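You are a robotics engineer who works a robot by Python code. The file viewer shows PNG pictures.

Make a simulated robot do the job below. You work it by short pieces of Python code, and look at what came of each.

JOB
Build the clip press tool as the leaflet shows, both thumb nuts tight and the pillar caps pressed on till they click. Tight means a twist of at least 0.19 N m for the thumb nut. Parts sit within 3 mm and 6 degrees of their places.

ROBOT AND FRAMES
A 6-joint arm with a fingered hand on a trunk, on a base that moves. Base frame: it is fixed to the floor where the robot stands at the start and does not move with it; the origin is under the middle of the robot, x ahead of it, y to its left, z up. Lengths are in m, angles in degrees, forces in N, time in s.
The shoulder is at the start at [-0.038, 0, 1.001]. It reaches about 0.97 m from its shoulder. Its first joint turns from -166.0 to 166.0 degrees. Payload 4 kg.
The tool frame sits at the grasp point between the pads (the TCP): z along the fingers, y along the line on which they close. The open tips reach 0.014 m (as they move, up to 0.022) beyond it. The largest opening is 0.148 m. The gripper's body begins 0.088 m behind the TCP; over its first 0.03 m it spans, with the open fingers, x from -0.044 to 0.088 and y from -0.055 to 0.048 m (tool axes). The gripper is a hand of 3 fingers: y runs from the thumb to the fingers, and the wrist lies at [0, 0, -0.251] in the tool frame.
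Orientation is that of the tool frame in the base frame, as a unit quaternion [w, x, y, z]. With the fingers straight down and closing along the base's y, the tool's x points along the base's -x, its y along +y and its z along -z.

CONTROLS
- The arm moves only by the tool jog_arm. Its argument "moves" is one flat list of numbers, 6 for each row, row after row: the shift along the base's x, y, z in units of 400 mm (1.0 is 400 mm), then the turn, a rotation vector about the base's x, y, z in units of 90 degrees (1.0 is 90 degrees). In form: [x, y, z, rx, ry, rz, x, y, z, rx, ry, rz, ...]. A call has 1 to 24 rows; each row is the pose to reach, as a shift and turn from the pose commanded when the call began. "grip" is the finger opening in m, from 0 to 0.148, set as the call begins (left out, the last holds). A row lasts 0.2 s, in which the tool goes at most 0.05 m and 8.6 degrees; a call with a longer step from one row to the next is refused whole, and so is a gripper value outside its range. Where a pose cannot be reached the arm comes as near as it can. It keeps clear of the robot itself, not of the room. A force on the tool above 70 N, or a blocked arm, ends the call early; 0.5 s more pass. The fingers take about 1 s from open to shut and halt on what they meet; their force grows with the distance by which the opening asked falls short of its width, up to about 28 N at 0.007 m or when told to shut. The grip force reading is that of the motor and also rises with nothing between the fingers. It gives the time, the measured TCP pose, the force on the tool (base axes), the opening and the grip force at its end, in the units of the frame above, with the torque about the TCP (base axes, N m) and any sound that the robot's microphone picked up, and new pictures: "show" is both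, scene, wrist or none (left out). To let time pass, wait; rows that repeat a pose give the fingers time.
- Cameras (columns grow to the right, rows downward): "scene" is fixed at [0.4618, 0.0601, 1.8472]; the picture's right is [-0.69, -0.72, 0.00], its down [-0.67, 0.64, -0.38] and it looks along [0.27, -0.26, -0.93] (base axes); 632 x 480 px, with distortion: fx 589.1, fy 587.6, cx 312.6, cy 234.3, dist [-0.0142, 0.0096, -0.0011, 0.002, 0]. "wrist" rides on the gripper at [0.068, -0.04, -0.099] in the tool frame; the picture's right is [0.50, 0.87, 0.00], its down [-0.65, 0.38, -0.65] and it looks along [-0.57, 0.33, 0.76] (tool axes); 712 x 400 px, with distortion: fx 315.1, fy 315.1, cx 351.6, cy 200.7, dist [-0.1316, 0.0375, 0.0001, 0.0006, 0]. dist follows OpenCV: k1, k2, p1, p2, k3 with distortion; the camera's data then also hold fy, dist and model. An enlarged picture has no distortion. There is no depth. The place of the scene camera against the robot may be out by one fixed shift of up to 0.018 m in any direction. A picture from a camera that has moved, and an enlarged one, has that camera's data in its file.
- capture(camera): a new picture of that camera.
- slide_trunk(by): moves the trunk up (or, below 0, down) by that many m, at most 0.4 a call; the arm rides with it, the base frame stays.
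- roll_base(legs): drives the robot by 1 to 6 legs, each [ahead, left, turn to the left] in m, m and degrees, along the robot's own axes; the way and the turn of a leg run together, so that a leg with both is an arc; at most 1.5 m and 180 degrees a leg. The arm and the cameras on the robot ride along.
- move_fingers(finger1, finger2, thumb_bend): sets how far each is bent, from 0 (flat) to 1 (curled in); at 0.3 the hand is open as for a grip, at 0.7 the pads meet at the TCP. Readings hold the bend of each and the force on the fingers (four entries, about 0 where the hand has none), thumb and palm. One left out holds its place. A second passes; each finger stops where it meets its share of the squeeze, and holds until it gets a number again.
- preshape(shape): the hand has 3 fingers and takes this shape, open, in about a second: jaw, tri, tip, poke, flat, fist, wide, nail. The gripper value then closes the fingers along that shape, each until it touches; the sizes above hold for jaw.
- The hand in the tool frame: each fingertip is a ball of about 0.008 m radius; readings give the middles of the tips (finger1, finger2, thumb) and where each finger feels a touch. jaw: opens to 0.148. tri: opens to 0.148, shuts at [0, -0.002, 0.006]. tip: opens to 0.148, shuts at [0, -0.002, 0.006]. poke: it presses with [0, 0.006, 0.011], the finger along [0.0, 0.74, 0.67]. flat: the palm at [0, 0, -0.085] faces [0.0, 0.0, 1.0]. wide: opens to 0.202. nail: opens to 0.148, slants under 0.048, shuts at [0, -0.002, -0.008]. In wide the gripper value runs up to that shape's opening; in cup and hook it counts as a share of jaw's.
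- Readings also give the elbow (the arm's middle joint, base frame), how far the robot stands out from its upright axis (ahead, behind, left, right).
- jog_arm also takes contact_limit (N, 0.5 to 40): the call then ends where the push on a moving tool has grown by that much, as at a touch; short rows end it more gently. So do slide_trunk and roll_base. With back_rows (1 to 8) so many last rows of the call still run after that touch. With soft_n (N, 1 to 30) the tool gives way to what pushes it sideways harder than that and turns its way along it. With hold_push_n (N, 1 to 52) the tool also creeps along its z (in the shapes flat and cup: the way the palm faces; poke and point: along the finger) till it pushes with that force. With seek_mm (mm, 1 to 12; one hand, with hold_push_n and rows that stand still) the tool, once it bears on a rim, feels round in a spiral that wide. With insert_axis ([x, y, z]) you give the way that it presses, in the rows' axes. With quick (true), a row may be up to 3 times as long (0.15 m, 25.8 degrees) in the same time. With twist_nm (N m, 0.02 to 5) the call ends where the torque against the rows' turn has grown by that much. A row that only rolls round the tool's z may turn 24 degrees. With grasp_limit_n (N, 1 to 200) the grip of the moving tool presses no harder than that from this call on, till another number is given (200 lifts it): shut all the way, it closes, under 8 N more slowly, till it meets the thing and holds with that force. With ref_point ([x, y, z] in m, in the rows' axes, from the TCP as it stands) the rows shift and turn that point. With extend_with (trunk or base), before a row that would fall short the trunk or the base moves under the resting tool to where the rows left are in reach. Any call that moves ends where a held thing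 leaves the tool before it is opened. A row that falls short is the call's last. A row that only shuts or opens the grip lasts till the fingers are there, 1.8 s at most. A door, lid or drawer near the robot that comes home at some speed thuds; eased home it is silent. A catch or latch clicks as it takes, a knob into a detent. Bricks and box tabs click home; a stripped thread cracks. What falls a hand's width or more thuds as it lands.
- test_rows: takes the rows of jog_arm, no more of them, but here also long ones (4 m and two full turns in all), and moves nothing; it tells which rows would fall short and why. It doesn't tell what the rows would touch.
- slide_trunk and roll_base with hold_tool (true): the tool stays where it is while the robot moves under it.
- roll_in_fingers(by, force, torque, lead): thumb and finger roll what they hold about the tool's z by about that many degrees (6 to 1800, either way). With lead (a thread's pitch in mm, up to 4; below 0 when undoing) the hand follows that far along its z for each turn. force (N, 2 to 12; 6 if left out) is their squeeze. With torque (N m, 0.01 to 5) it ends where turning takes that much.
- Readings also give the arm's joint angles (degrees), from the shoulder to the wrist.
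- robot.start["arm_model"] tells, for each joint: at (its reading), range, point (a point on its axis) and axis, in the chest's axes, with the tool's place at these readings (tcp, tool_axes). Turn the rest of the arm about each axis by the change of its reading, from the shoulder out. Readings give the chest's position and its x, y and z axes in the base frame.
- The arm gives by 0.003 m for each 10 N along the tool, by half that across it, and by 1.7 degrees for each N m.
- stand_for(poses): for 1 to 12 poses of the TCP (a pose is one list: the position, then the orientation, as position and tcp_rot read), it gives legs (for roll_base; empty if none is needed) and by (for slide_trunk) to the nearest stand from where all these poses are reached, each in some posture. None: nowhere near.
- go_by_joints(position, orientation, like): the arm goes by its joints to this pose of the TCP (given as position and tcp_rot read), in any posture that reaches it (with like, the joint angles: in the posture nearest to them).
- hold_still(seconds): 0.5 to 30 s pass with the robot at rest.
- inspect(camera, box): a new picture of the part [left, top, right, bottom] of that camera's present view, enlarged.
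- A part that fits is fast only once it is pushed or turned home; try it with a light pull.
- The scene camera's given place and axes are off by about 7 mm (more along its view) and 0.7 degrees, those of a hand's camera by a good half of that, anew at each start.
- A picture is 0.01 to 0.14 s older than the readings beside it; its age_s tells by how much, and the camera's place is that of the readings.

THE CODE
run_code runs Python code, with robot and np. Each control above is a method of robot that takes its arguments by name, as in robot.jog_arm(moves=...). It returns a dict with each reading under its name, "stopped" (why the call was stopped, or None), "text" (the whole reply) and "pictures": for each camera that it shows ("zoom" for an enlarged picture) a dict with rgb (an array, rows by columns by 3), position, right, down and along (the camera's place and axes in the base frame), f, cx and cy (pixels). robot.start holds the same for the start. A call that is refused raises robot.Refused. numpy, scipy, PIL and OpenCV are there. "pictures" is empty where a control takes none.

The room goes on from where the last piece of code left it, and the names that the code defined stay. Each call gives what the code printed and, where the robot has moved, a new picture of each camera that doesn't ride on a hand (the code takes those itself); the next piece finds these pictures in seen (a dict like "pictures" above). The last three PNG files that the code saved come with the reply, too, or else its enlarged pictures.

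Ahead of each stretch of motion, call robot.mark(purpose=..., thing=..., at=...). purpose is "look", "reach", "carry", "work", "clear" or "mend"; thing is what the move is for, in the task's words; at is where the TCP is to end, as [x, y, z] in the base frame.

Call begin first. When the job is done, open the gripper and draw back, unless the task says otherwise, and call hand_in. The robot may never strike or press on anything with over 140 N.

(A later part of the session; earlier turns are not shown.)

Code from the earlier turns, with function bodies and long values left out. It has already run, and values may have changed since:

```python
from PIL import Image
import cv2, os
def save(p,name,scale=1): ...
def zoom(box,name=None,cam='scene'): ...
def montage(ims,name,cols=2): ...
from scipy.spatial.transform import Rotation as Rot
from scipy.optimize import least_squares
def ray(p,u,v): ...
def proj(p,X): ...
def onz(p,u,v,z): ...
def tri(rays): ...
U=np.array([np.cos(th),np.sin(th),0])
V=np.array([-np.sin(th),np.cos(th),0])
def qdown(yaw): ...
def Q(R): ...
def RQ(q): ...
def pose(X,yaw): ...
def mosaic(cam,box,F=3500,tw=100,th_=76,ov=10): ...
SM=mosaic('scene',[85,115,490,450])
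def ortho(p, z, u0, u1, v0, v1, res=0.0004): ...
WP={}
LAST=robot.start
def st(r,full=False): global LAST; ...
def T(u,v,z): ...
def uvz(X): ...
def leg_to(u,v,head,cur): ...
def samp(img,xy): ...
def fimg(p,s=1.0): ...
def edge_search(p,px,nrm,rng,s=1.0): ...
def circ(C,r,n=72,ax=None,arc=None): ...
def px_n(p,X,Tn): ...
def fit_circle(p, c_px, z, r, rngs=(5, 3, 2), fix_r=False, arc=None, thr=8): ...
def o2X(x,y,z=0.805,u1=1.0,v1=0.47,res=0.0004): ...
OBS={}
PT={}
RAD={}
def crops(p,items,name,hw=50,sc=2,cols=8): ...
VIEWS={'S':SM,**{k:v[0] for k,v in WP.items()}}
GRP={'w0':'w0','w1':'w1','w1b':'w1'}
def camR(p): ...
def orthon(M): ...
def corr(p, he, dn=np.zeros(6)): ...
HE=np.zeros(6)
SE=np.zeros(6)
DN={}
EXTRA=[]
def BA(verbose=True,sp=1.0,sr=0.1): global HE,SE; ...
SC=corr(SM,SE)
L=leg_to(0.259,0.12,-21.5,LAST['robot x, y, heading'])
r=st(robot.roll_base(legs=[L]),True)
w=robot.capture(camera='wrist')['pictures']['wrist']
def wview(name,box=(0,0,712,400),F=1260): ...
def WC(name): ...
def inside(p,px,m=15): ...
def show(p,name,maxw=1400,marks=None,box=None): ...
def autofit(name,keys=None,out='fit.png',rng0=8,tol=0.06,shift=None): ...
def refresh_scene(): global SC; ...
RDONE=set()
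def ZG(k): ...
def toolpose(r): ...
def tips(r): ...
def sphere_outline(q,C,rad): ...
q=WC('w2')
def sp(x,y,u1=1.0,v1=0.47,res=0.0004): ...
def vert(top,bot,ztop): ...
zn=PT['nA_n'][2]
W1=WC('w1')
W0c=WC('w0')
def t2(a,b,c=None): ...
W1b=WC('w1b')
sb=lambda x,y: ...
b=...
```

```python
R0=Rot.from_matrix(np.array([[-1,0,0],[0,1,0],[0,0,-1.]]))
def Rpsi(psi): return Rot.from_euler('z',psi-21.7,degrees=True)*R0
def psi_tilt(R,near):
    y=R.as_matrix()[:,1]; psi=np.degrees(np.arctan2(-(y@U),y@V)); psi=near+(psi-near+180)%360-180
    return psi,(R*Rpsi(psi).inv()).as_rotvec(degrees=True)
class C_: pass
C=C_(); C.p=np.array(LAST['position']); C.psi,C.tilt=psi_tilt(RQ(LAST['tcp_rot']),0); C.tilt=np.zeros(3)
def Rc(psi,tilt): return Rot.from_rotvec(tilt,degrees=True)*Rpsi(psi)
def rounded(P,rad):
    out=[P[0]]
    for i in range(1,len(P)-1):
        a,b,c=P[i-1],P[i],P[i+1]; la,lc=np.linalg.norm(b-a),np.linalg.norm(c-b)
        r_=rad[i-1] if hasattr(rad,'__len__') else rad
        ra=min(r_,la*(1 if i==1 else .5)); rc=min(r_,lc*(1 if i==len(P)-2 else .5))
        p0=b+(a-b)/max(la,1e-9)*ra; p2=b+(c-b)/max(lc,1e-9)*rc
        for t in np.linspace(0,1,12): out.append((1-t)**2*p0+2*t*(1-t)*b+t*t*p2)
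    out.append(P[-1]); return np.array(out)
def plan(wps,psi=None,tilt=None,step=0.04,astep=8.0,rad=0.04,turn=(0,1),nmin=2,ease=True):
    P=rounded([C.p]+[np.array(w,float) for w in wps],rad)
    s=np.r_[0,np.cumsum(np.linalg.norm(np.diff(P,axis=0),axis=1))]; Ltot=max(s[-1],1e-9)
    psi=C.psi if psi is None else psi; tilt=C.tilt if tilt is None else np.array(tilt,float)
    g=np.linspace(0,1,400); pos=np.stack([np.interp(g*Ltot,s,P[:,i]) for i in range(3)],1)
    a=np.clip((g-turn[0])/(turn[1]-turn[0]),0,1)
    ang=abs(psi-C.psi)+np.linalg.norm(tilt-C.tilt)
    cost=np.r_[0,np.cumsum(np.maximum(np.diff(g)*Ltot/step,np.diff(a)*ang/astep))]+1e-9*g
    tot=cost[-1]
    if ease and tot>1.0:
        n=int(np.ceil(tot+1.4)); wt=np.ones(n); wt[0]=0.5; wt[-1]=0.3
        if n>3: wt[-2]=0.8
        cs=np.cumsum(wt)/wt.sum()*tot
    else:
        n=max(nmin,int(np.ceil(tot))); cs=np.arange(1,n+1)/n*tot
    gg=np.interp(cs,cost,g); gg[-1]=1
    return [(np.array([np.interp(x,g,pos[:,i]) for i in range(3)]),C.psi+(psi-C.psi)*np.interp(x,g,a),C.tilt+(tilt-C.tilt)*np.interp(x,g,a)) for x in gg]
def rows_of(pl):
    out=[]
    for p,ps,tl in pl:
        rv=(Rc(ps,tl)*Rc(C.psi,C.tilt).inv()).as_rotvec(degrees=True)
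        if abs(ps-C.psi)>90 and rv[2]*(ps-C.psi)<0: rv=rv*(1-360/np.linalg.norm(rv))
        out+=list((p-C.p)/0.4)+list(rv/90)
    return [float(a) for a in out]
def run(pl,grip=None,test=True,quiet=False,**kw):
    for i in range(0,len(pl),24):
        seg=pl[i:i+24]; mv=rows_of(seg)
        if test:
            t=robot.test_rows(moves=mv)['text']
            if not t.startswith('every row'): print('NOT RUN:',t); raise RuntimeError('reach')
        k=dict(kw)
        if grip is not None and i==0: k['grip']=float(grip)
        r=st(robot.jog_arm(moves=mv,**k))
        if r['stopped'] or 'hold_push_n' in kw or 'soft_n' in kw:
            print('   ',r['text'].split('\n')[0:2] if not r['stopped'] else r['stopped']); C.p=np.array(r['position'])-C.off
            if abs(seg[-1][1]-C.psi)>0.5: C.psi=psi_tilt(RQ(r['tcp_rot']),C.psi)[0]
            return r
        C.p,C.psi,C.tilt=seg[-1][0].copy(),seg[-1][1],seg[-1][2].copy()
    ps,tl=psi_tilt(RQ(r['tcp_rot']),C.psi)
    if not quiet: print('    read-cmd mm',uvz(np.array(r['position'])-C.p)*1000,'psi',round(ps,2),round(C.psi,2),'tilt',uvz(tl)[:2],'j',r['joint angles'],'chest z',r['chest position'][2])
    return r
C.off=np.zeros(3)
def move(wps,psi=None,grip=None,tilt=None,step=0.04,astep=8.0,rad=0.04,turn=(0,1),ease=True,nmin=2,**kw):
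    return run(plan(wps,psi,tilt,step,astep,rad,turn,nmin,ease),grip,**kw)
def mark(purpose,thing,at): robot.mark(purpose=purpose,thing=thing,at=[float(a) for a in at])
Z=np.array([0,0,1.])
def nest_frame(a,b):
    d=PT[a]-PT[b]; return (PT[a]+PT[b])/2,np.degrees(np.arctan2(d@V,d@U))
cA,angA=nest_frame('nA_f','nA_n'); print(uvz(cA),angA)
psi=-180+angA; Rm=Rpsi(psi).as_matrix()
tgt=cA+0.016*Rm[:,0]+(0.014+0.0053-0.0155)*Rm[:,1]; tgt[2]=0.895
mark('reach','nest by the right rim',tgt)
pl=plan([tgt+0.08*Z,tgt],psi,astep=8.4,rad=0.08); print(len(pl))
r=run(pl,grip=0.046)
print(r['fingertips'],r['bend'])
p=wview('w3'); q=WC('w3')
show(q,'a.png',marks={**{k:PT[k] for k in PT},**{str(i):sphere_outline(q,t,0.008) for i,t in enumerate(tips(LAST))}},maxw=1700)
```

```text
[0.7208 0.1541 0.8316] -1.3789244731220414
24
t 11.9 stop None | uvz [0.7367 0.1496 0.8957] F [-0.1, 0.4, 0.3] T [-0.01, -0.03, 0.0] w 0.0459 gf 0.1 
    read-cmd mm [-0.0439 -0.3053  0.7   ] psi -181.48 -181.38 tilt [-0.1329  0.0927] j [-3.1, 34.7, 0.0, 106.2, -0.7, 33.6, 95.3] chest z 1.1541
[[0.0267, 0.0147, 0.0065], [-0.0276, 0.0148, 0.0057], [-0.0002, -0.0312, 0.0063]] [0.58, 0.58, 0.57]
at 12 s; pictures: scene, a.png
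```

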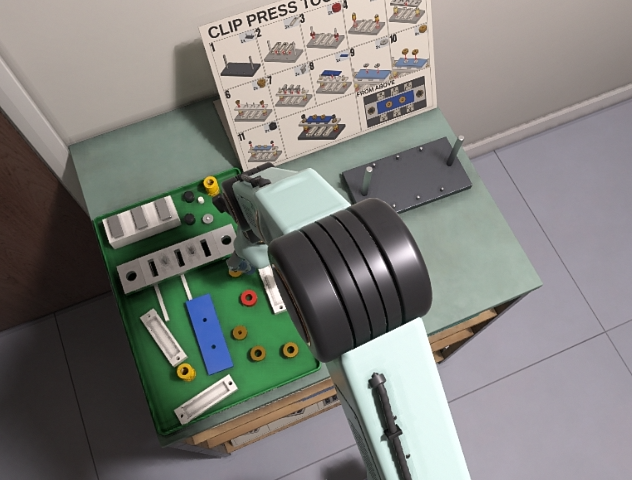

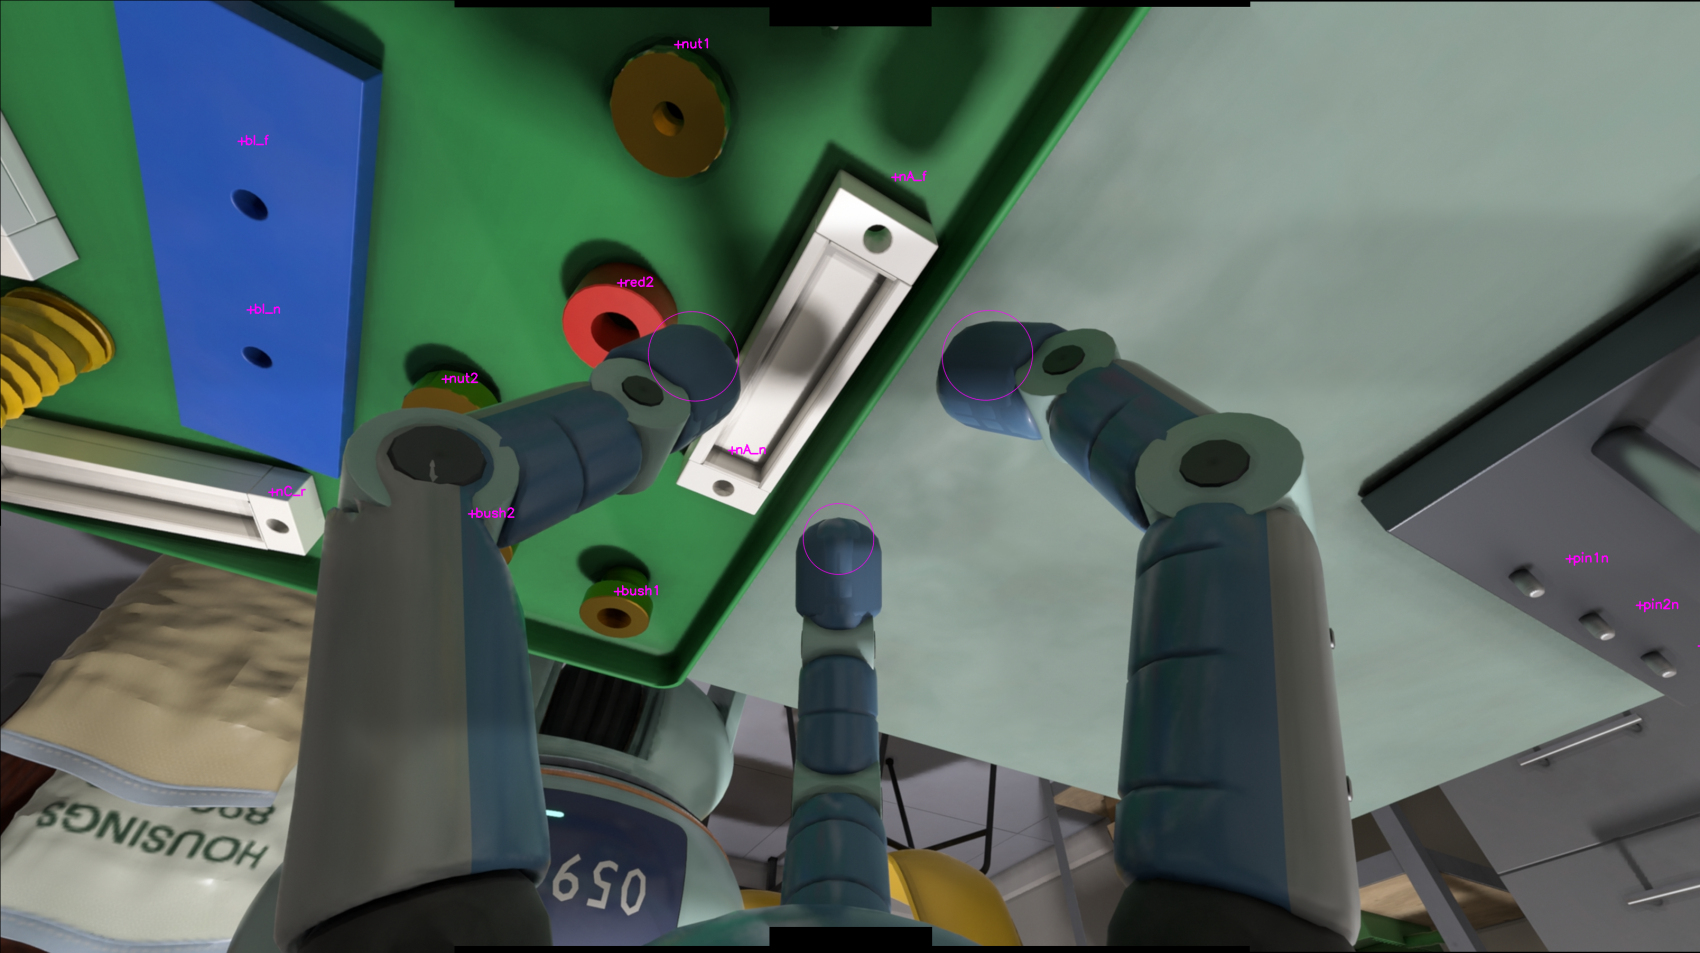

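```python
def addclicks(name,cl,s,out='fit.png',rng0=5):
    q=WC(name); fimg(q); items={}
    for k,c0 in cl.items():
        c0=np.array(c0)/s
        # put the circle at its known distance along the clicked ray
        o,d=ray(q,*c0); z=(o+d*np.linalg.norm(PT[k]-o))[2]
        c,rr,rms,E,Cc=fit_circle(q,c0,z,RAD[k],rngs=(rng0,rng0,3,2),thr=3)
        print(k,c-c0,round(rr*2000,2),round(RAD[k]*2000,2),round(rms,2)); OBS[(name,k)]=c; items[k]=(c,E)
    hw=int(min(170,max(40,1.2*max(abs(E-c).max() for c,E in items.values()))))
    crops(q,items,out,hw=hw,sc=1,cols=5)
s=1700/p['rgb'].shape[1]; print(s)
addclicks('w3',dict(nut1=(668,117),nA_f=(877,238),nA_n=(723,488),bl_f=(249,204),bl_n=(257,357),nC_r=(277,526),bush1=(614,617),pin1n=(1536,590),pin2n=(1606,634),pin3n=(1667,672)),s,'a.png')
BA(); refresh_scene()
q=WC('w3')
show(q,'b.png',marks={**{k:PT[k] for k in PT},**{str(i):sphere_outline(q,t,0.008) for i,t in enumerate(tips(LAST))}},maxw=1700)
for k in PT: print(k,uvz(PT[k]))
```

```text
0.5284426484302145
nut1 [0.0992 2.3448] 24.31 24.43 0.4
nA_f [0.6539 1.9334] 6.97 6.96 0.14
nA_n [0.1922 0.3459] 6.81 7.01 0.18
bl_f [1.9917 1.5579] 6.96 7.3 0.45
bl_n [0.6898 0.4745] 6.83 7.33 0.45
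nC_r [ 0.6123 -0.2626] 6.65 6.93 0.18
bush1 [-0.2394  2.204 ] 12.15 12.69 0.11
pin1n [2.0418 6.388 ] 4.24 3.92 0.32
pin2n [3.1008 4.6979] 4.23 3.92 0.33
pin3n [1.5418 2.7851] 3.47 3.93 0.24
S rms mm 0.045 {}
w0 rms mm 0.015 {}
w1 rms mm 0.031 {}
w1b rms mm 0.003 {}
w2 rms mm 0.023 {}
w3 rms mm 0.023 {}
HE [ 0.5422 -4.4935 -4.2951 -0.0891 -0.0762 -0.433 ] +- [0.7829 2.0229 2.2737 0.0679 0.1423 0.1625]
SE [12.3292  5.5839  4.4774  0.1558  0.6172 -0.1551] +- [1.5966 1.9808 3.5057 0.0925 0.1062 0.1906]
w0 [ 0.862   0.0603  0.2903 -0.0195  0.0068  0.0157]
w1 [-0.6985  0.5348  0.0411  0.008  -0.0461  0.0152]
w2 [-0.4463 -0.4304  0.0325 -0.0198  0.0241 -0.0291]
w3 [ 0.3666 -0.1232 -0.3296 -0.0073  0.0003  0.0157]
nA_f [0.7608 0.152  0.8359]
nA_n [0.6672 0.154  0.8359]
nB_f [0.7404 0.3737 0.8358]
nB_n [0.6501 0.3489 0.8358]
nC_l [0.5585 0.3721 0.8358]
nC_r [0.5772 0.2804 0.8358]
red1 [0.8291 0.152  0.8361]
red2 [0.7052 0.2002 0.8361]
spr1 [0.9359 0.1908 0.8579]
spr2 [0.6205 0.3422 0.8579]
plL [0.8196 0.3804 0.8417]
plR [0.8209 0.2011 0.8416]
bush1 [0.5903 0.1662 0.8411]
bush2 [0.6057 0.2195 0.8411]
bl_f [0.6963 0.2853 0.8353]
bl_n [0.6466 0.2867 0.8324]
nut1 [0.7617 0.205  0.8359]
nut2 [0.6522 0.2359 0.836 ]
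w1 [0.8787 0.2183 0.8324]
w2 [0.879  0.1685 0.8326]
cap1 [0.9364 0.2372 0.8391]
cap2 [0.8913 0.2505 0.8391]
pilL [ 0.8152 -0.0731  0.9315]
pilR [ 0.8116 -0.2526  0.9315]
pin1f [ 0.8624 -0.1148  0.842 ]
pin2f [ 0.8614 -0.1648  0.842 ]
pin3f [ 0.8605 -0.2148  0.842 ]
pin1n [ 0.7674 -0.112   0.8449]
pin2n [ 0.7664 -0.1618  0.845 ]
pin3n [ 0.7653 -0.2117  0.8446]
at 12 s; pictures: a.png, b.png
```

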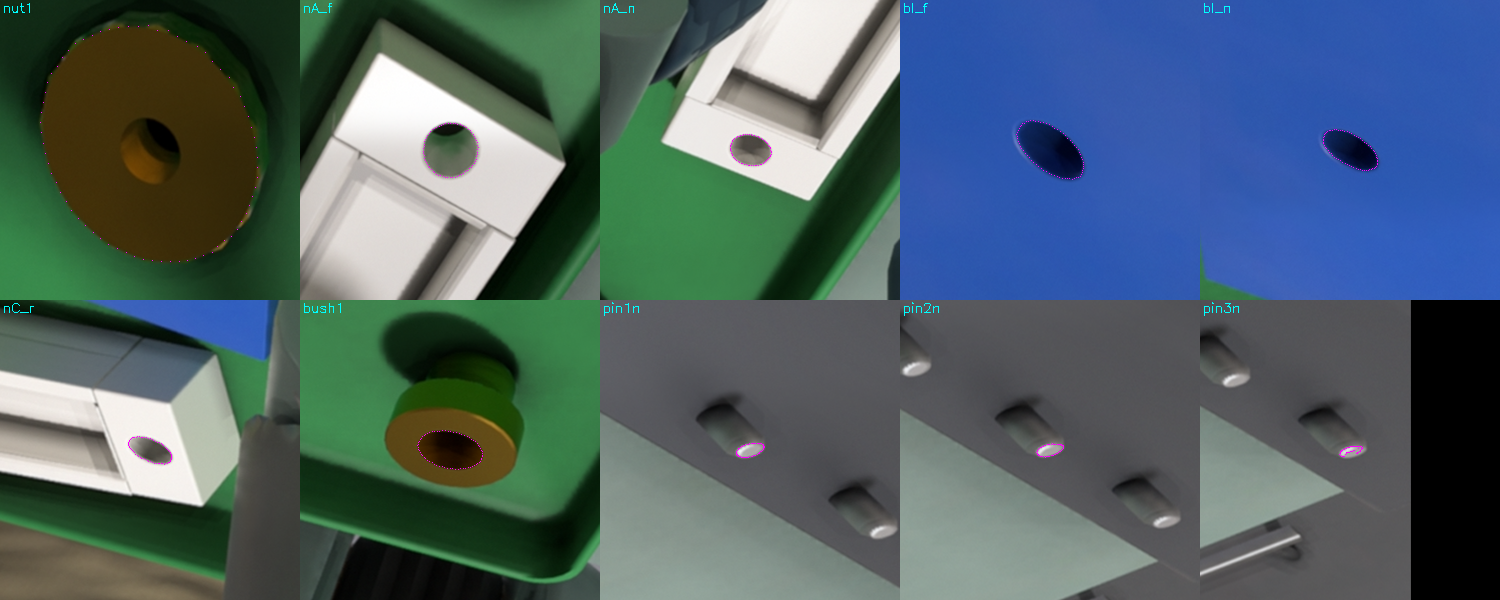

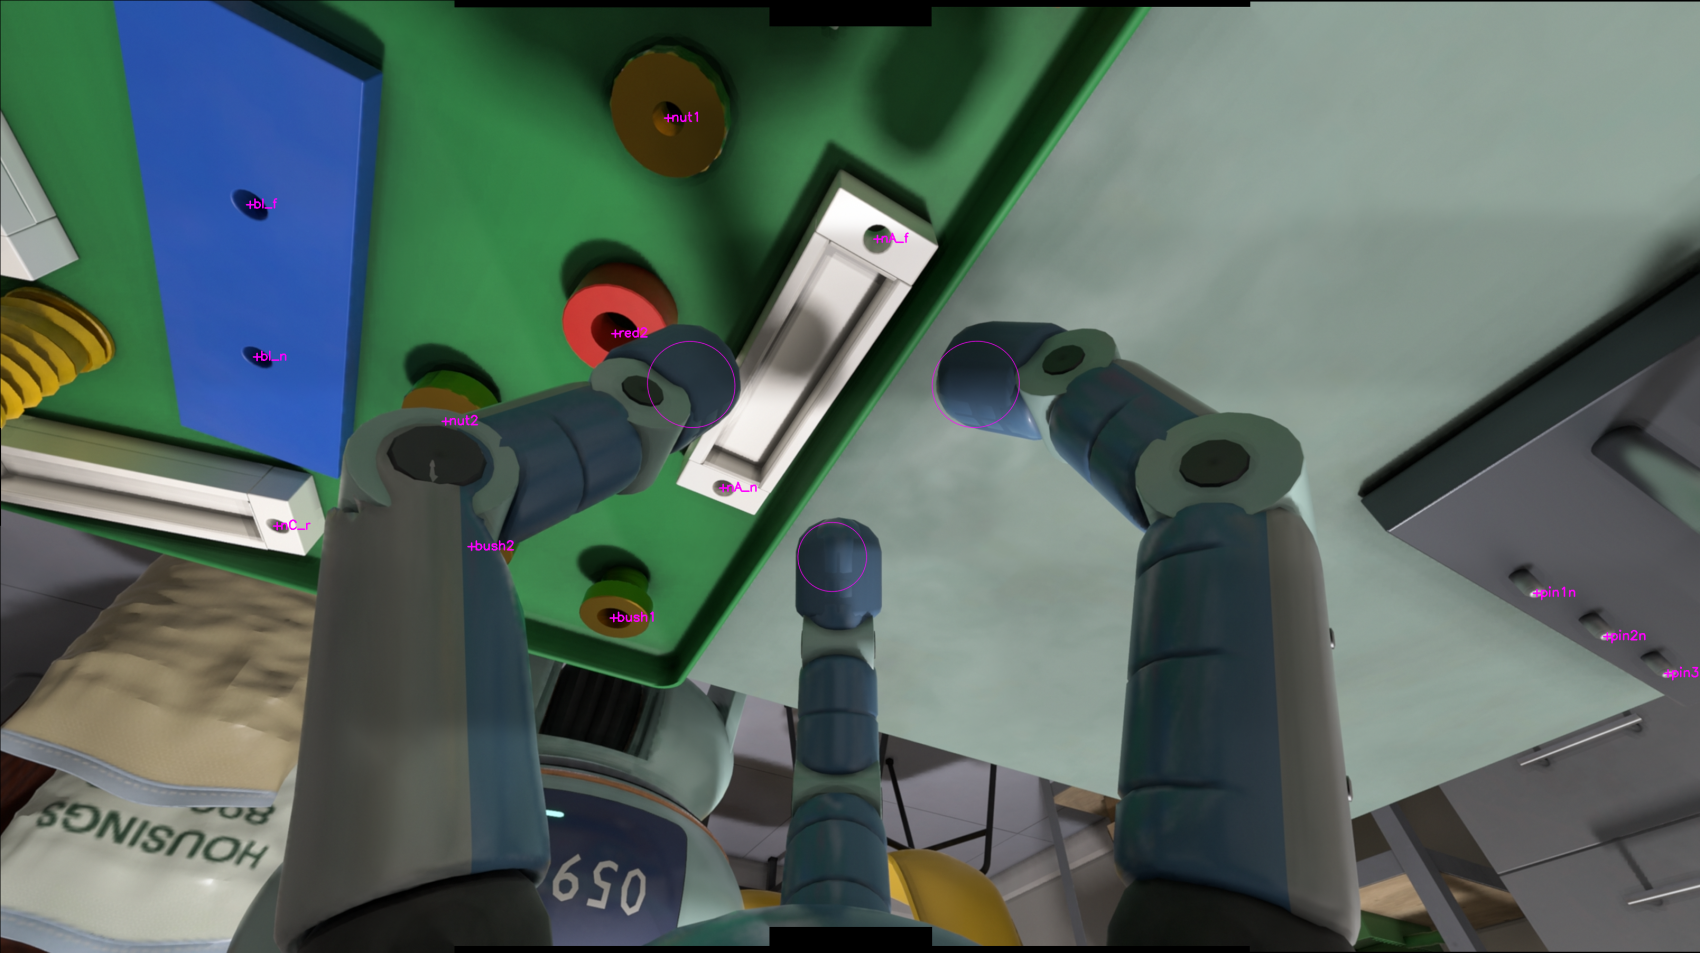

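```python
dist=lambda D,a,b:np.linalg.norm(D[a]-D[b])
EXTRA.append(lambda D:np.array([dist(D,'nA_f','nA_n')-.094,dist(D,'nB_f','nB_n')-.094,dist(D,'nC_l','nC_r')-.094,dist(D,'plL','plR')-.18])/0.0001)
BA(); refresh_scene()
def ZG(k): return {'pil':PT['pilL'][2],'pin':PT['pin1n'][2],'cap':PT['red1'][2]+0.003}[k[:3]]
refresh_scene()
cA,angA=nest_frame('nA_f','nA_n'); print(uvz(cA),angA)
def grid(im,u0,u1,v0,v1,res,stepg=0.01):
    im=im.copy()
    for u in np.arange(np.ceil(u0/stepg)*stepg,u1,stepg):
        y=int(round((u1-u)/res)); cv2.line(im,(0,y),(12,y),(255,0,255),1); cv2.putText(im,'%d'%round(u*1000),(13,y+4),0,0.4,(255,0,255),1)
    for v in np.arange(np.ceil(v0/stepg)*stepg,v1,stepg):
        x=int(round((v1-v)/res)); cv2.line(im,(x,0),(x,12),(255,0,255),1); cv2.putText(im,'%d'%round(v*1000),(x-12,24),0,0.4,(255,0,255),1)
    return im
def og(p,z,u0,u1,v0,v1,res): return grid(ortho(p,z,u0,u1,v0,v1,res),u0,u1,v0,v1,res)
b=(0.65,0.78,0.115,0.185,0.000125)
montage([og(SC,cA[2],*b),og(WC('w3'),cA[2],*b),og(WC('w1'),cA[2],*b)],'a.png',3)
```

```text
S rms mm 0.045 {}
w0 rms mm 0.015 {}
w1 rms mm 0.032 {}
w1b rms mm 0.003 {}
w2 rms mm 0.023 {}
w3 rms mm 0.023 {}
HE [ 0.8912 -4.8945 -4.5358 -0.0964 -0.0803 -0.4305] +- [0.7215 1.9938 2.2641 0.0669 0.1417 0.1621]
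SE [12.7321  5.7303  1.9844  0.168   0.6072 -0.1464] +- [1.5461 1.918  2.8012 0.0873 0.1048 0.1898]
w0 [ 0.3191  0.332   0.513  -0.0142  0.0111  0.0196]
w1 [-0.5315  0.4356  0.2546  0.0066 -0.0527  0.014 ]
w2 [-0.1642 -0.6762  0.2608 -0.0241  0.0163 -0.0317]
w3 [ 0.4658 -0.0516 -1.0039 -0.0068 -0.0116  0.0152]
[0.7143 0.1529 0.8346] -1.186576298637823
at 12 s; pictures: a.png
```

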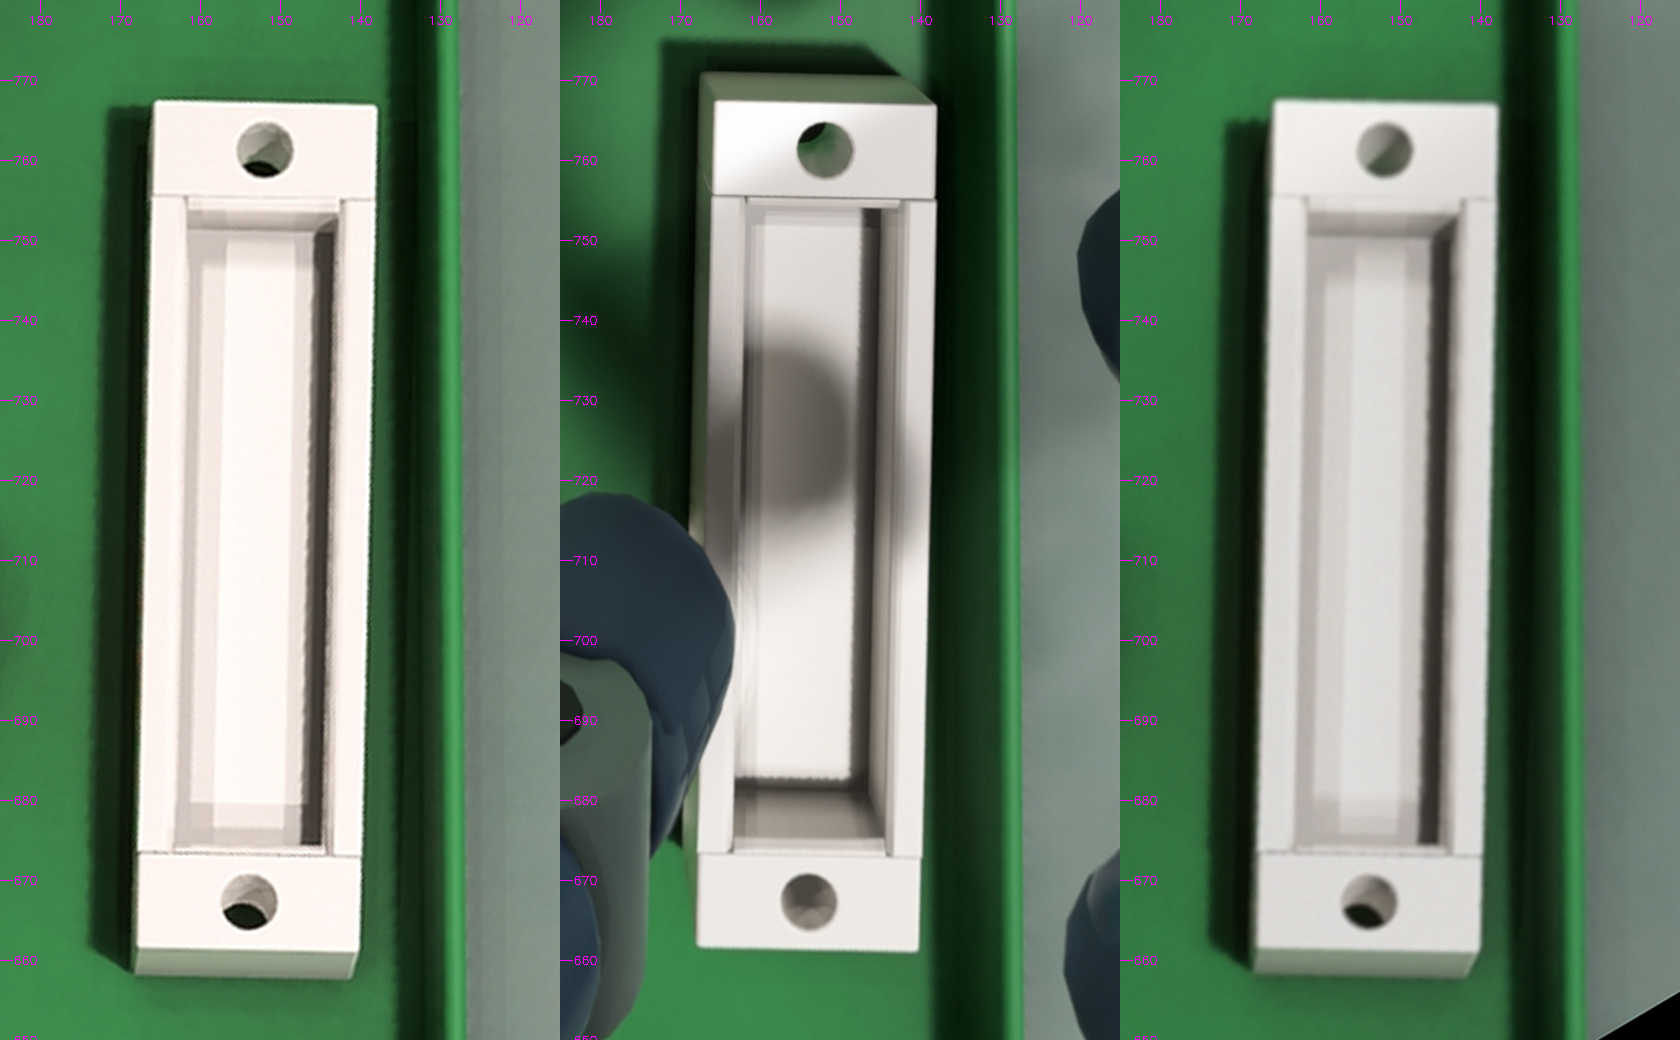

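```python
CAMOFF=np.array([0.0685,-0.0396,-0.099])
CAMROT=np.array([[0.5,0.866,0],[-0.6547,0.378,-0.6547],[-0.567,0.3273,0.7559]]).T; CAMROT=orthon(CAMROT)
def tool_of(name):
    q=corr(VIEWS[name],np.zeros(6),DN.get(GRP[name],np.zeros(6))); R=camR(q)@CAMROT.T
    return q['position']-R@CAMOFF,R
def sync(name):
    P,R=tool_of(name); ps,tl=psi_tilt(Rot.from_matrix(R),C.psi)
    print('cam tcp',uvz(P),'minus cmd',uvz(P-C.p)*1000,'psi',round(ps,2),'tilt',uvz(tl)[:2])
    return P,R,ps,tl
P,R,ps,tl=sync('w3')
C.p=P.copy()
def descend(goal,slow=0.008,fast=0.005,fine=0.0012,**kw):
    # straight to goal; the last 'slow' metres in short rows
    d=goal-C.p; L=np.linalg.norm(d); ss=[]
    if L>slow+1e-4:
        n=int(np.ceil((L-slow)/fast)); ss=list(np.arange(1,n+1)/n*(L-slow))
    s0=ss[-1] if ss else 0; n=int(np.ceil((L-s0)/fine)); ss+=list(s0+np.arange(1,n+1)/n*(L-s0))
    return run([(C.p+d*s_/L,C.psi,C.tilt) for s_ in ss],**kw)
def down_path(above,zend,slow=0.008,fast=0.006,fine=0.0012,psi=None,tilt=None,zabove=None):
    pl=plan([above],psi,tilt,step=fast,ease=False,nmin=1)
    ps,tl=pl[-1][1],pl[-1][2]; L=above[2]-zend; ss=[]
    if L>slow+1e-4:
        n=int(np.ceil((L-slow)/fast)); ss=list(np.arange(1,n+1)/n*(L-slow))
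    s0=ss[-1] if ss else 0; n=int(np.ceil((L-s0)/fine-1e-9)); ss+=list(s0+np.arange(1,n+1)/n*(L-s0))
    return pl+[(above-s_*Z,ps,tl) for s_ in ss]
tgt=T(0.730,0.1502,0.86)
mark('reach','nest by the right rim',T(0.730,0.1502,0.847))
pl=down_path(tgt,0.8425,slow=0.010,fast=0.008,psi=-181.2); print(len(pl))
r=run(pl,contact_limit=2.5); print(r['text'])
p=wview('w4'); q=WC('w4')
show(q,'a.png',marks={**{k:PT[k] for k in PT},**{str(i):sphere_outline(q,t,0.008) for i,t in enumerate(tips(LAST))}},maxw=1700)
```

```text
cam tcp [0.7363 0.1484 0.8952] minus cmd [-0.4026 -1.516   0.2359] psi -181.51 tilt [-0.1354  0.1236]
15
t 14.4 stop stopped in row 8: the force on the tool changed by as much as was asked; the commanded pose now lies on the row's line, as far along as the tool got | uvz [0.7309 0.1499 0.8529] F [-0.3, 0.5, 0.8] T [-0.01, 0.0, 0.01] w 0.0463 gf 0.0 
    stopped in row 8: the force on the tool changed by as much as was asked; the commanded pose now lies on the row's line, as far along as the tool got
t: 14.4
position: [0.7345, -0.131, 0.8529]
tcp_rot: [0.001, 0.98, -0.2, -0.001]
contact_force: [-0.3, 0.5, 0.8]
ft_torque: [-0.01, 0.0, 0.01]
gripper_width: 0.0463
grasp_force: 0.0
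shape: jaw
bend: [0.58, 0.57, 0.57]
finger forces: [0.7, 0.2, 0.1, 0.0, 0.0, 0.1]
fingertips: [[0.0267, 0.0147, 0.0065], [-0.0276, 0.0148, 0.0057], [-0.0002, -0.0312, 0.0063]]
touch: [[0.0278, 0.0114, 0.0152], -, -]
joint angles: [-3.3, 39.3, 0.0, 106.8, -0.9, 28.4, 95.7]
elbow: [0.5467, -0.0708, 1.3906]
joints allow a turn about the tool's z of: [70.0, -260.0]
trunk travel left (down, up): [-0.3, 0.017]
robot x, y, heading: [0.2863, 0.0169, -21.7]
stands out: [0.568, 0.26, 0.364, 0.26]
chest position: [0.244, 0.032, 1.154]
chest axes: [[0.9256, -0.3652, -0.0993], [0.367, 0.9302, 0.0], [0.0923, -0.0364, 0.9951]]
stopped in row 8: the force on the tool changed by as much as was asked; the commanded pose now lies on the row's line, as far along as the tool got
at 14 s; pictures: scene, a.png
```

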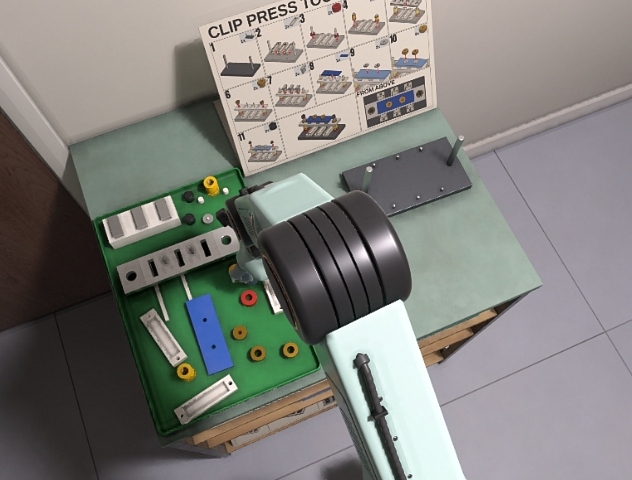

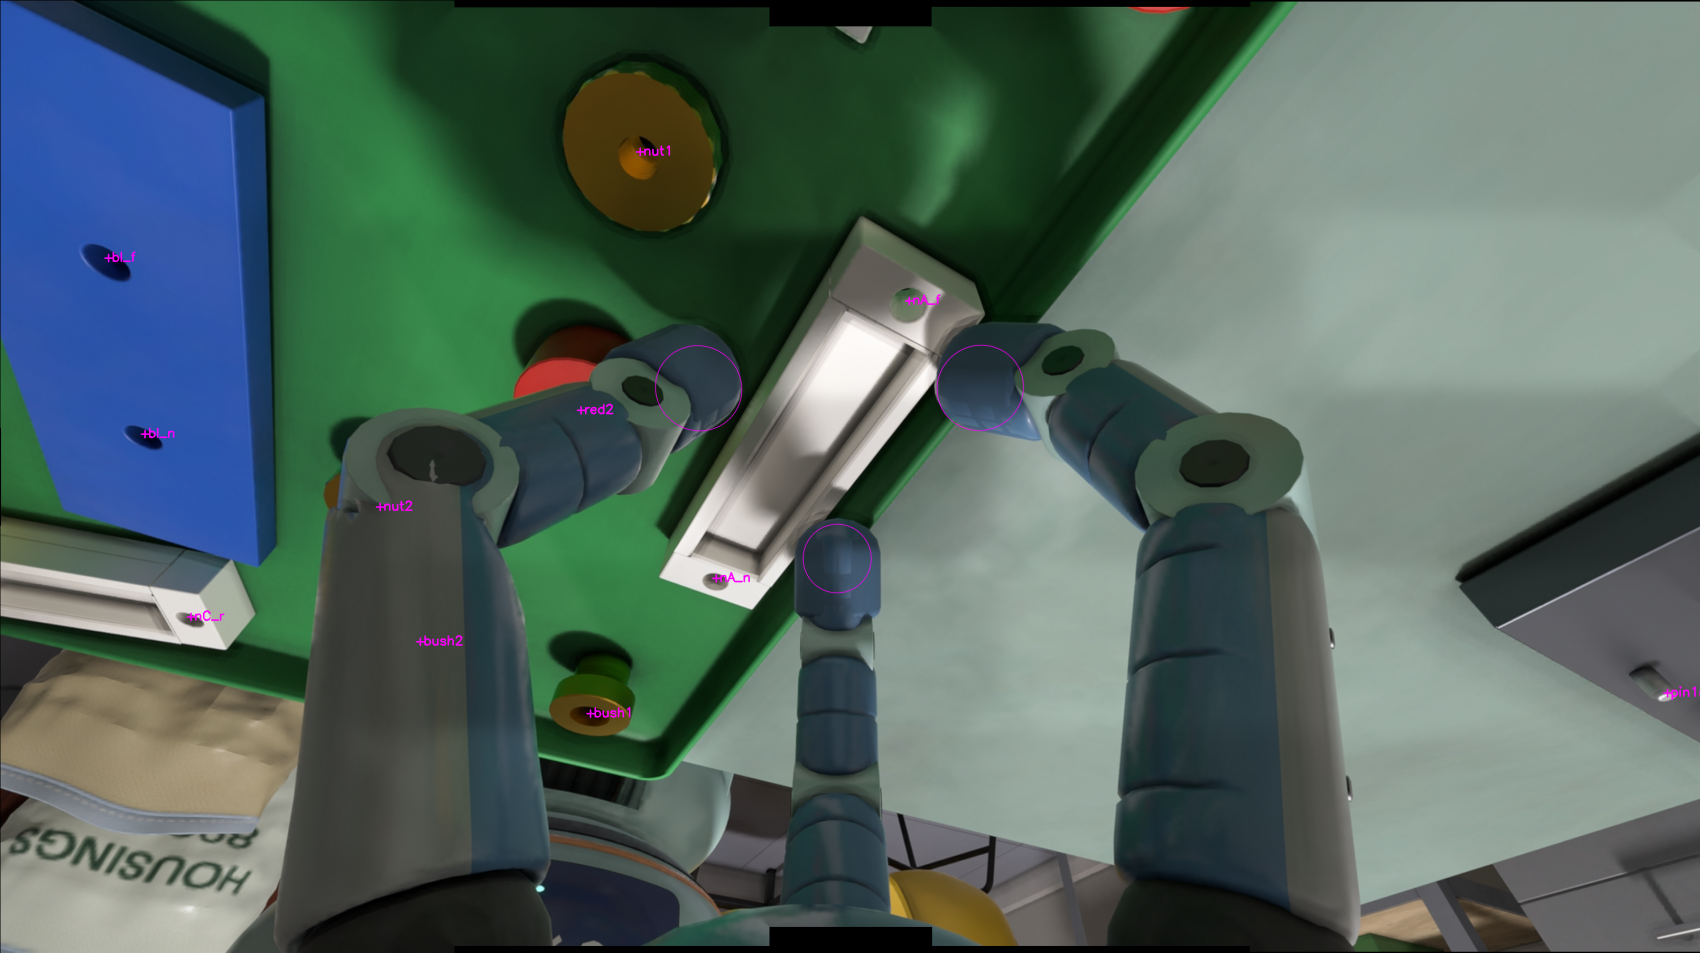

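```python
ZT=LAST['position'][2]-0.0152
EXTRA.append(lambda D:(D['nA_f'][2]-ZT)/0.0004)
addclicks('w4',dict(nut1=(639,157),nA_f=(908,305),nA_n=(715,581),nC_r=(189,619),bush1=(589,715)),s,'fit.png',rng0=4)
BA(); refresh_scene()
P,R,ps,tl=sync('w4'); C.p=P.copy()
goal=C.p+0.013*V
mark('work','nest by the right rim',goal)
pl=[(C.p+0.013*V*f,C.psi,C.tilt) for f in [0,0.08,0.22,0.4,0.6,0.8,0.94,1]]
r=run(pl,hold_push_n=3); print(r['text'])
p=wview('w5'); q=WC('w5')
show(q,'a.png',marks={**{k:PT[k] for k in PT}},maxw=1500)
```

```text
nut1 [-0.1267  1.1593] 24.39 24.31 0.3
nA_f [0.3116 1.4988] 7.26 6.93 0.25
nA_n [0.0056 1.3834] 6.98 6.96 0.22
nC_r [1.4325 1.4661] 6.74 6.89 0.28
bush1 [0.8252 2.7146] 12.59 12.63 0.09
S rms mm 0.045 {}
w0 rms mm 0.016 {}
w1 rms mm 0.032 {}
w1b rms mm 0.003 {}
w2 rms mm 0.023 {}
w3 rms mm 0.023 {}
w4 rms mm 0.013 {}
HE [ 0.9213 -3.2059 -6.7796 -0.1036 -0.0712 -0.4443] +- [0.6527 0.6247 0.6008 0.0614 0.1396 0.16  ]
SE [13.0168  4.8577 -0.7784  0.1772  0.5963 -0.1493] +- [1.4815 1.5013 0.7427 0.0817 0.1025 0.1888]
w0 [ 0.3509  0.344   0.6878 -0.0171  0.0139  0.0118]
w1 [-0.5565  0.4266  0.4347  0.0066 -0.0554  0.0037]
w2 [-0.1818 -0.6717  0.4536 -0.0247  0.0139 -0.0422]
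w3 [ 0.1315 -0.0313 -0.7936 -0.0055 -0.0089  0.0061]
w4 [ 0.3461 -0.0257 -0.4465 -0.0034 -0.0034  0.0387]
cam tcp [0.7308 0.1502 0.8534] minus cmd [-0.1008  0.3852  0.4772] psi -181.39 tilt [-0.1723  0.09  ]
t 16.4 stop None | uvz [0.7316 0.163  0.8524] F [-0.4, -1.1, 2.6] T [-0.05, 0.0, 0.0] w 0.0463 gf 0.1 
    ['t: 16.4', 'position: [0.74, -0.119, 0.8524]']
t: 16.4
position: [0.74, -0.119, 0.8524]
tcp_rot: [0.002, 0.98, -0.2, 0.0]
contact_force: [-0.4, -1.1, 2.6]
ft_torque: [-0.05, 0.0, 0.0]
gripper_width: 0.0463
grasp_force: 0.1
shape: jaw
bend: [0.58, 0.58, 0.57]
finger forces: [2.0, 0.6, 0.0, 0.0, 0.0, 0.0]
fingertips: [[0.0267, 0.0147, 0.0065], [-0.0258, 0.0155, 0.006], [-0.0002, -0.0312, 0.0063]]
touch: [[0.0268, 0.0128, 0.0146], [-0.0243, 0.0162, 0.0142], -]
joint angles: [-4.8, 39.5, 0.0, 106.5, -1.4, 28.5, 97.6]
elbow: [0.5522, -0.0663, 1.3892]
joints allow a turn about the tool's z of: [70.0, -270.0]
trunk travel left (down, up): [-0.3, 0.017]
robot x, y, heading: [0.2863, 0.0169, -21.7]
stands out: [0.568, 0.26, 0.364, 0.26]
chest position: [0.2439, 0.032, 1.1541]
chest axes: [[0.9256, -0.3652, -0.0991], [0.367, 0.9302, 0.0001], [0.0922, -0.0364, 0.9951]]
at 16 s; pictures: scene, fit.png, a.png
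```

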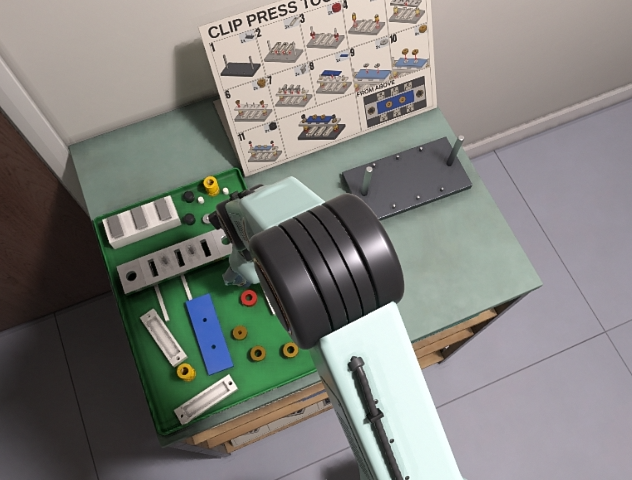

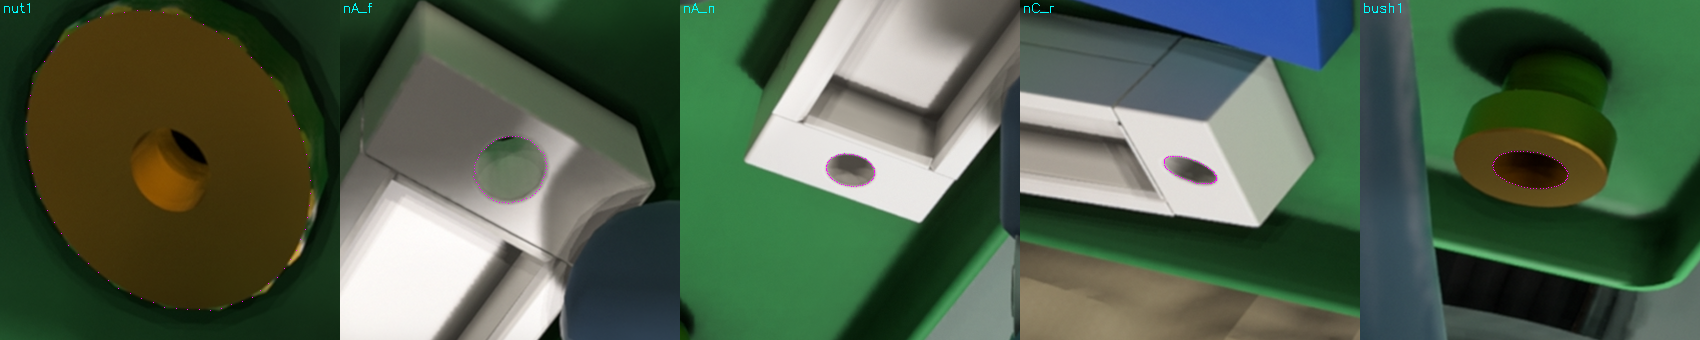

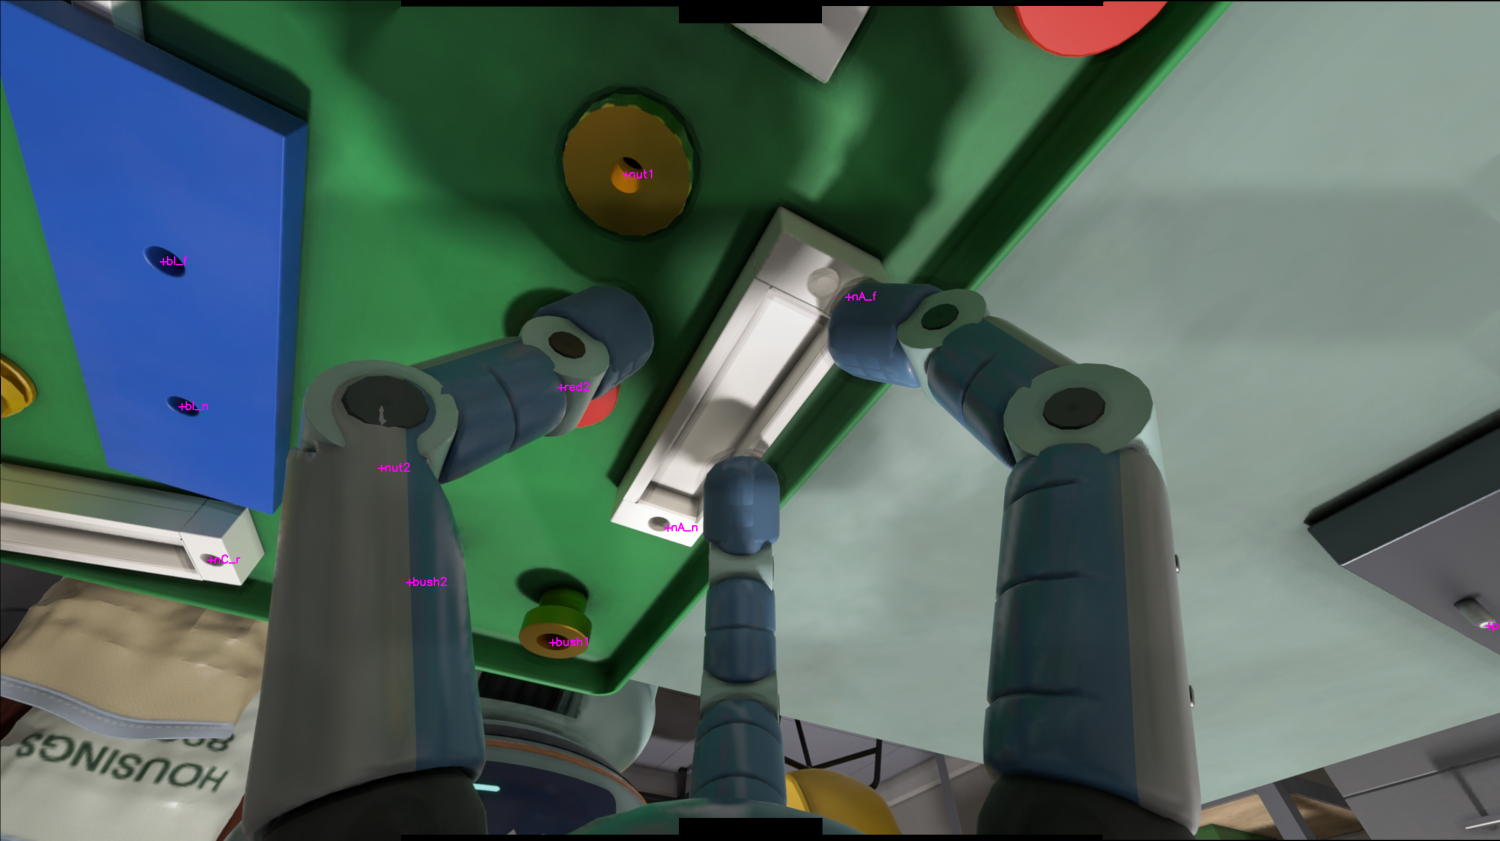

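```python
def locate(name,keys,rng0=8,verbose=False,out='fit.png',shift=None):
    # refine this view's pose against the map
    GRP[name]=name; DN[name]=np.zeros(6); obs={}
    for it in range(2):
        q=WC(name); fimg(VIEWS[name]); q['_f1.0']=VIEWS[name]['_f1.0']; items={}
        for k in keys:
            c0=proj(q,PT[k])[0]+(np.array(shift) if (shift is not None and it==0) else 0)
            if (PT[k]-q['position'])@q['along']<0.02 or not inside(q,c0): continue
            rp=RAD[k]*q['f']/np.linalg.norm(PT[k]-q['position'])
            c,rr,rms,E,Cc=fit_circle(q,c0,PT[k][2],RAD[k],rngs=((min(rng0,0.6*rp),min(5,0.4*rp),3) if it==0 else (3,2)),thr=3,fix_r=(it==0))
            obs[k]=c; items[k]=(c,E)
        ks=list(obs); X=np.array([PT[k] for k in ks]); O=np.array([obs[k] for k in ks])
        def f(dn):
            q=corr(VIEWS[name],HE,dn); e=((proj(q,X)-O)*((X-q['position'])@q['along'])[:,None]/q['f']*1000).ravel()/0.07
            return np.r_[np.sign(e)*np.sqrt(4*(np.sqrt(1+e*e/2)-1)),dn/np.array([1,1,1,.07,.07,.07])]
        s_=least_squares(f,DN[name]); DN[name]=s_.x
    q=WC(name); e=np.linalg.norm(proj(q,X)-O,axis=1)*((X-q['position'])@q['along'])/q['f']*1000
    print('locate',name,'dn',DN[name],{k:round(float(a),2) for k,a in zip(ks,e)})
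    if out:
        hw=int(min(170,max(40,1.2*max(abs(E-c).max() for c,E in items.values())))); crops(q,items,out,hw=hw,sc=1,cols=6)
    return {k:obs[k] for k,a in zip(ks,e) if a<0.25}
def seg_pts(a,b,n=None,trim=0.001):
    a=np.array(a,float);b=np.array(b,float);L=np.linalg.norm(b-a); n=n or max(3,int(L/0.001)); t=(b-a)/L
    return a+np.linspace(trim,L-trim,n)[:,None]*t,np.tile(t,(n,1))
def rect_pts(hx,hy,z=0,c=(0,0)):
    P=[(c[0]+hx,c[1]+hy,z),(c[0]-hx,c[1]+hy,z),(c[0]-hx,c[1]-hy,z),(c[0]+hx,c[1]-hy,z)]
    return [seg_pts(P[i],P[(i+1)%4]) for i in range(4)]
EX,EY=np.array([1.,0,0]),np.array([0,1.,0])
def ring(c,r,n=60,arc=None): return circ(np.array(c,float),r,n,(EX,EY),arc)
def model(parts): return np.concatenate([a for a,b in parts]),np.concatenate([b for a,b in parts])
NEST=model(rect_pts(0.053,0.014)+[ring((0.047,0,0),0.0035,80),ring((-0.047,0,0),0.0035,80)])
def finger_caps(name):
    P,R=tool_of(name); r=WP[name][1]; caps=[]
    for t,a in zip(r['fingertips'],[30,150,270]):
        e=np.array([np.cos(np.radians(a)),np.sin(np.radians(a)),0]); rr=float(np.array(t)@e)
        pts_=[(rr+0.0016,t[2]),(rr+0.004,t[2]-0.019),(0.0405+0.27*rr,-0.041),(0.042,-0.088)]
        W=[P+R@(e*x+np.array([0,0,z])) for x,z in pts_]
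        caps+=[(W[0],W[1],0.011),(W[1],W[2],0.0115),(W[2],W[3],0.0135)]
    return caps
def occluded(q,X,caps):
    o=q['position']; occ=np.zeros(len(X),bool); D=X-o; L=np.linalg.norm(D,axis=1); D=D/L[:,None]
    for a,b,rad in caps:
        for t in np.linspace(0,1,9):
            c=a+(b-a)*t-o; s_=np.clip(D@c,0,L); occ|=np.linalg.norm(c-D*s_[:,None],axis=1)<rad
    return occ
def fit_model(name,M,pos,R,sig=(20,20,20,5,5,5),rngs=(14,8,4,3,2),out=None,caps=None,thr=3,cam=None,pad=60,fs=0.6):
    # sig: prior widths, mm along table u,v,z and degrees about them
    if cam is None:
        q=WC(name); fimg(VIEWS[name]); q['_f1.0']=VIEWS[name]['_f1.0']; cp=finger_caps(name)+(caps or [])
    else: q=cam; cp=caps or []
    A=np.stack([U,V,Z],1); x=np.zeros(6); sig=np.array(sig,float)
    def pose_(x): return pos+A@x[:3]*1e-3,Rot.from_rotvec(A@x[3:],degrees=True).as_matrix()@R
    h,w_=q['rgb'].shape[:2]
    for rng in rngs:
        p_,R_=pose_(x); X=p_+M[0]@R_.T; px,n=px_n(q,X,M[1]@R_.T)
        ok=~occluded(q,X,cp)&(px[:,0]>rng+5)&(px[:,0]<w_-rng-5)&(px[:,1]>rng+50*(cam is None))&(px[:,1]<h-rng-5)
        t,g=edge_search(q,px[ok],n[ok],rng); E=px[ok]+t[:,None]*n[ok]; w=np.clip(g/np.percentile(g,40),0,1)*(g>thr); nn=n[ok]; Mo=M[0][ok]
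        sc=max(fs,rng/5)
        def f(x):
            p_,R_=pose_(x); e=w*((proj(q,p_+Mo@R_.T)-E)*nn).sum(1)/sc
            return np.r_[0.35*np.sign(e)*np.sqrt(np.log1p(e*e)),x/sig]
        s_=least_squares(f,x); x=s_.x
    p_,R_=pose_(x); e=((proj(q,p_+Mo@R_.T)-E)*nn).sum(1)
    sd=np.sqrt(np.diag(np.linalg.inv(s_.jac.T@s_.jac)))
    print('fit',name,'uvz',uvz(p_),'dx',x.round(2),'sd',sd.round(2),'n',ok.sum(),'med',round(float(np.median(abs(e))),2),'inl',round(float((abs(e)<1).mean()),2))
    if out:
        im=q['rgb'].copy(); pp=proj(q,p_+Mo@R_.T)
        for a,b in zip(pp,abs(e)<1): cv2.circle(im,tuple(np.round(a).astype(int).tolist()),1,(255,0,255) if b else (255,0,0),-1)
        lo=np.maximum(pp.min(0)-pad,0).astype(int); hi=(pp.max(0)+pad).astype(int); im=im[lo[1]:hi[1],lo[0]:hi[0]]
        sc=min(2,1100/max(im.shape[:2])); Image.fromarray(cv2.resize(im,None,fx=sc,fy=sc,interpolation=cv2.INTER_AREA if sc<1 else cv2.INTER_CUBIC)).save(out)
    return p_,R_
def Ryaw(a): return Rot.from_euler('z',a-21.7,degrees=True).as_matrix()
def yaw_of(R): return np.degrees(np.arctan2(R[:,0]@V,R[:,0]@U))
locate('w5',['nut1','bush1','nC_r','bl_f','bl_n'])
P,R,ps,tl=sync('w5')
cA,angA=nest_frame('nA_f','nA_n')
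pA,RA=fit_model('w5',NEST,cA+0.005*V,Ryaw(angA+1),sig=(5,5,0.2,0.1,0.1,5),out='a.png'); print(yaw_of(RA))
q=WC('w5'); mk={}
for i,(a,b,rad) in enumerate(finger_caps('w5')): mk['a%d'%i]=sphere_outline(q,a,rad); mk['b%d'%i]=sphere_outline(q,b,rad)
show(q,'b.png',marks=mk,maxw=1400)
```

```text
locate w5 dn [ 0.0189  0.2074  0.4045 -0.0455 -0.0224  0.0143] {'nut1': 0.0, 'bush1': 0.02, 'nC_r': 0.04, 'bl_f': 0.04, 'bl_n': 0.03}
cam tcp [0.7311 0.163  0.8531] minus cmd [-0.4838 -0.0298  0.7215] psi -181.41 tilt [-0.2191  0.0589]
fit w5 uvz [0.7143 0.158  0.8376] dx [ 0.16  0.15  0.01 -0.02 -0.02  1.2 ] sd [0.08 0.04 0.11 0.09 0.07 0.04] n 355 med 0.3 inl 0.81
1.0182870163817739
at 16 s; pictures: a.png, b.png
```

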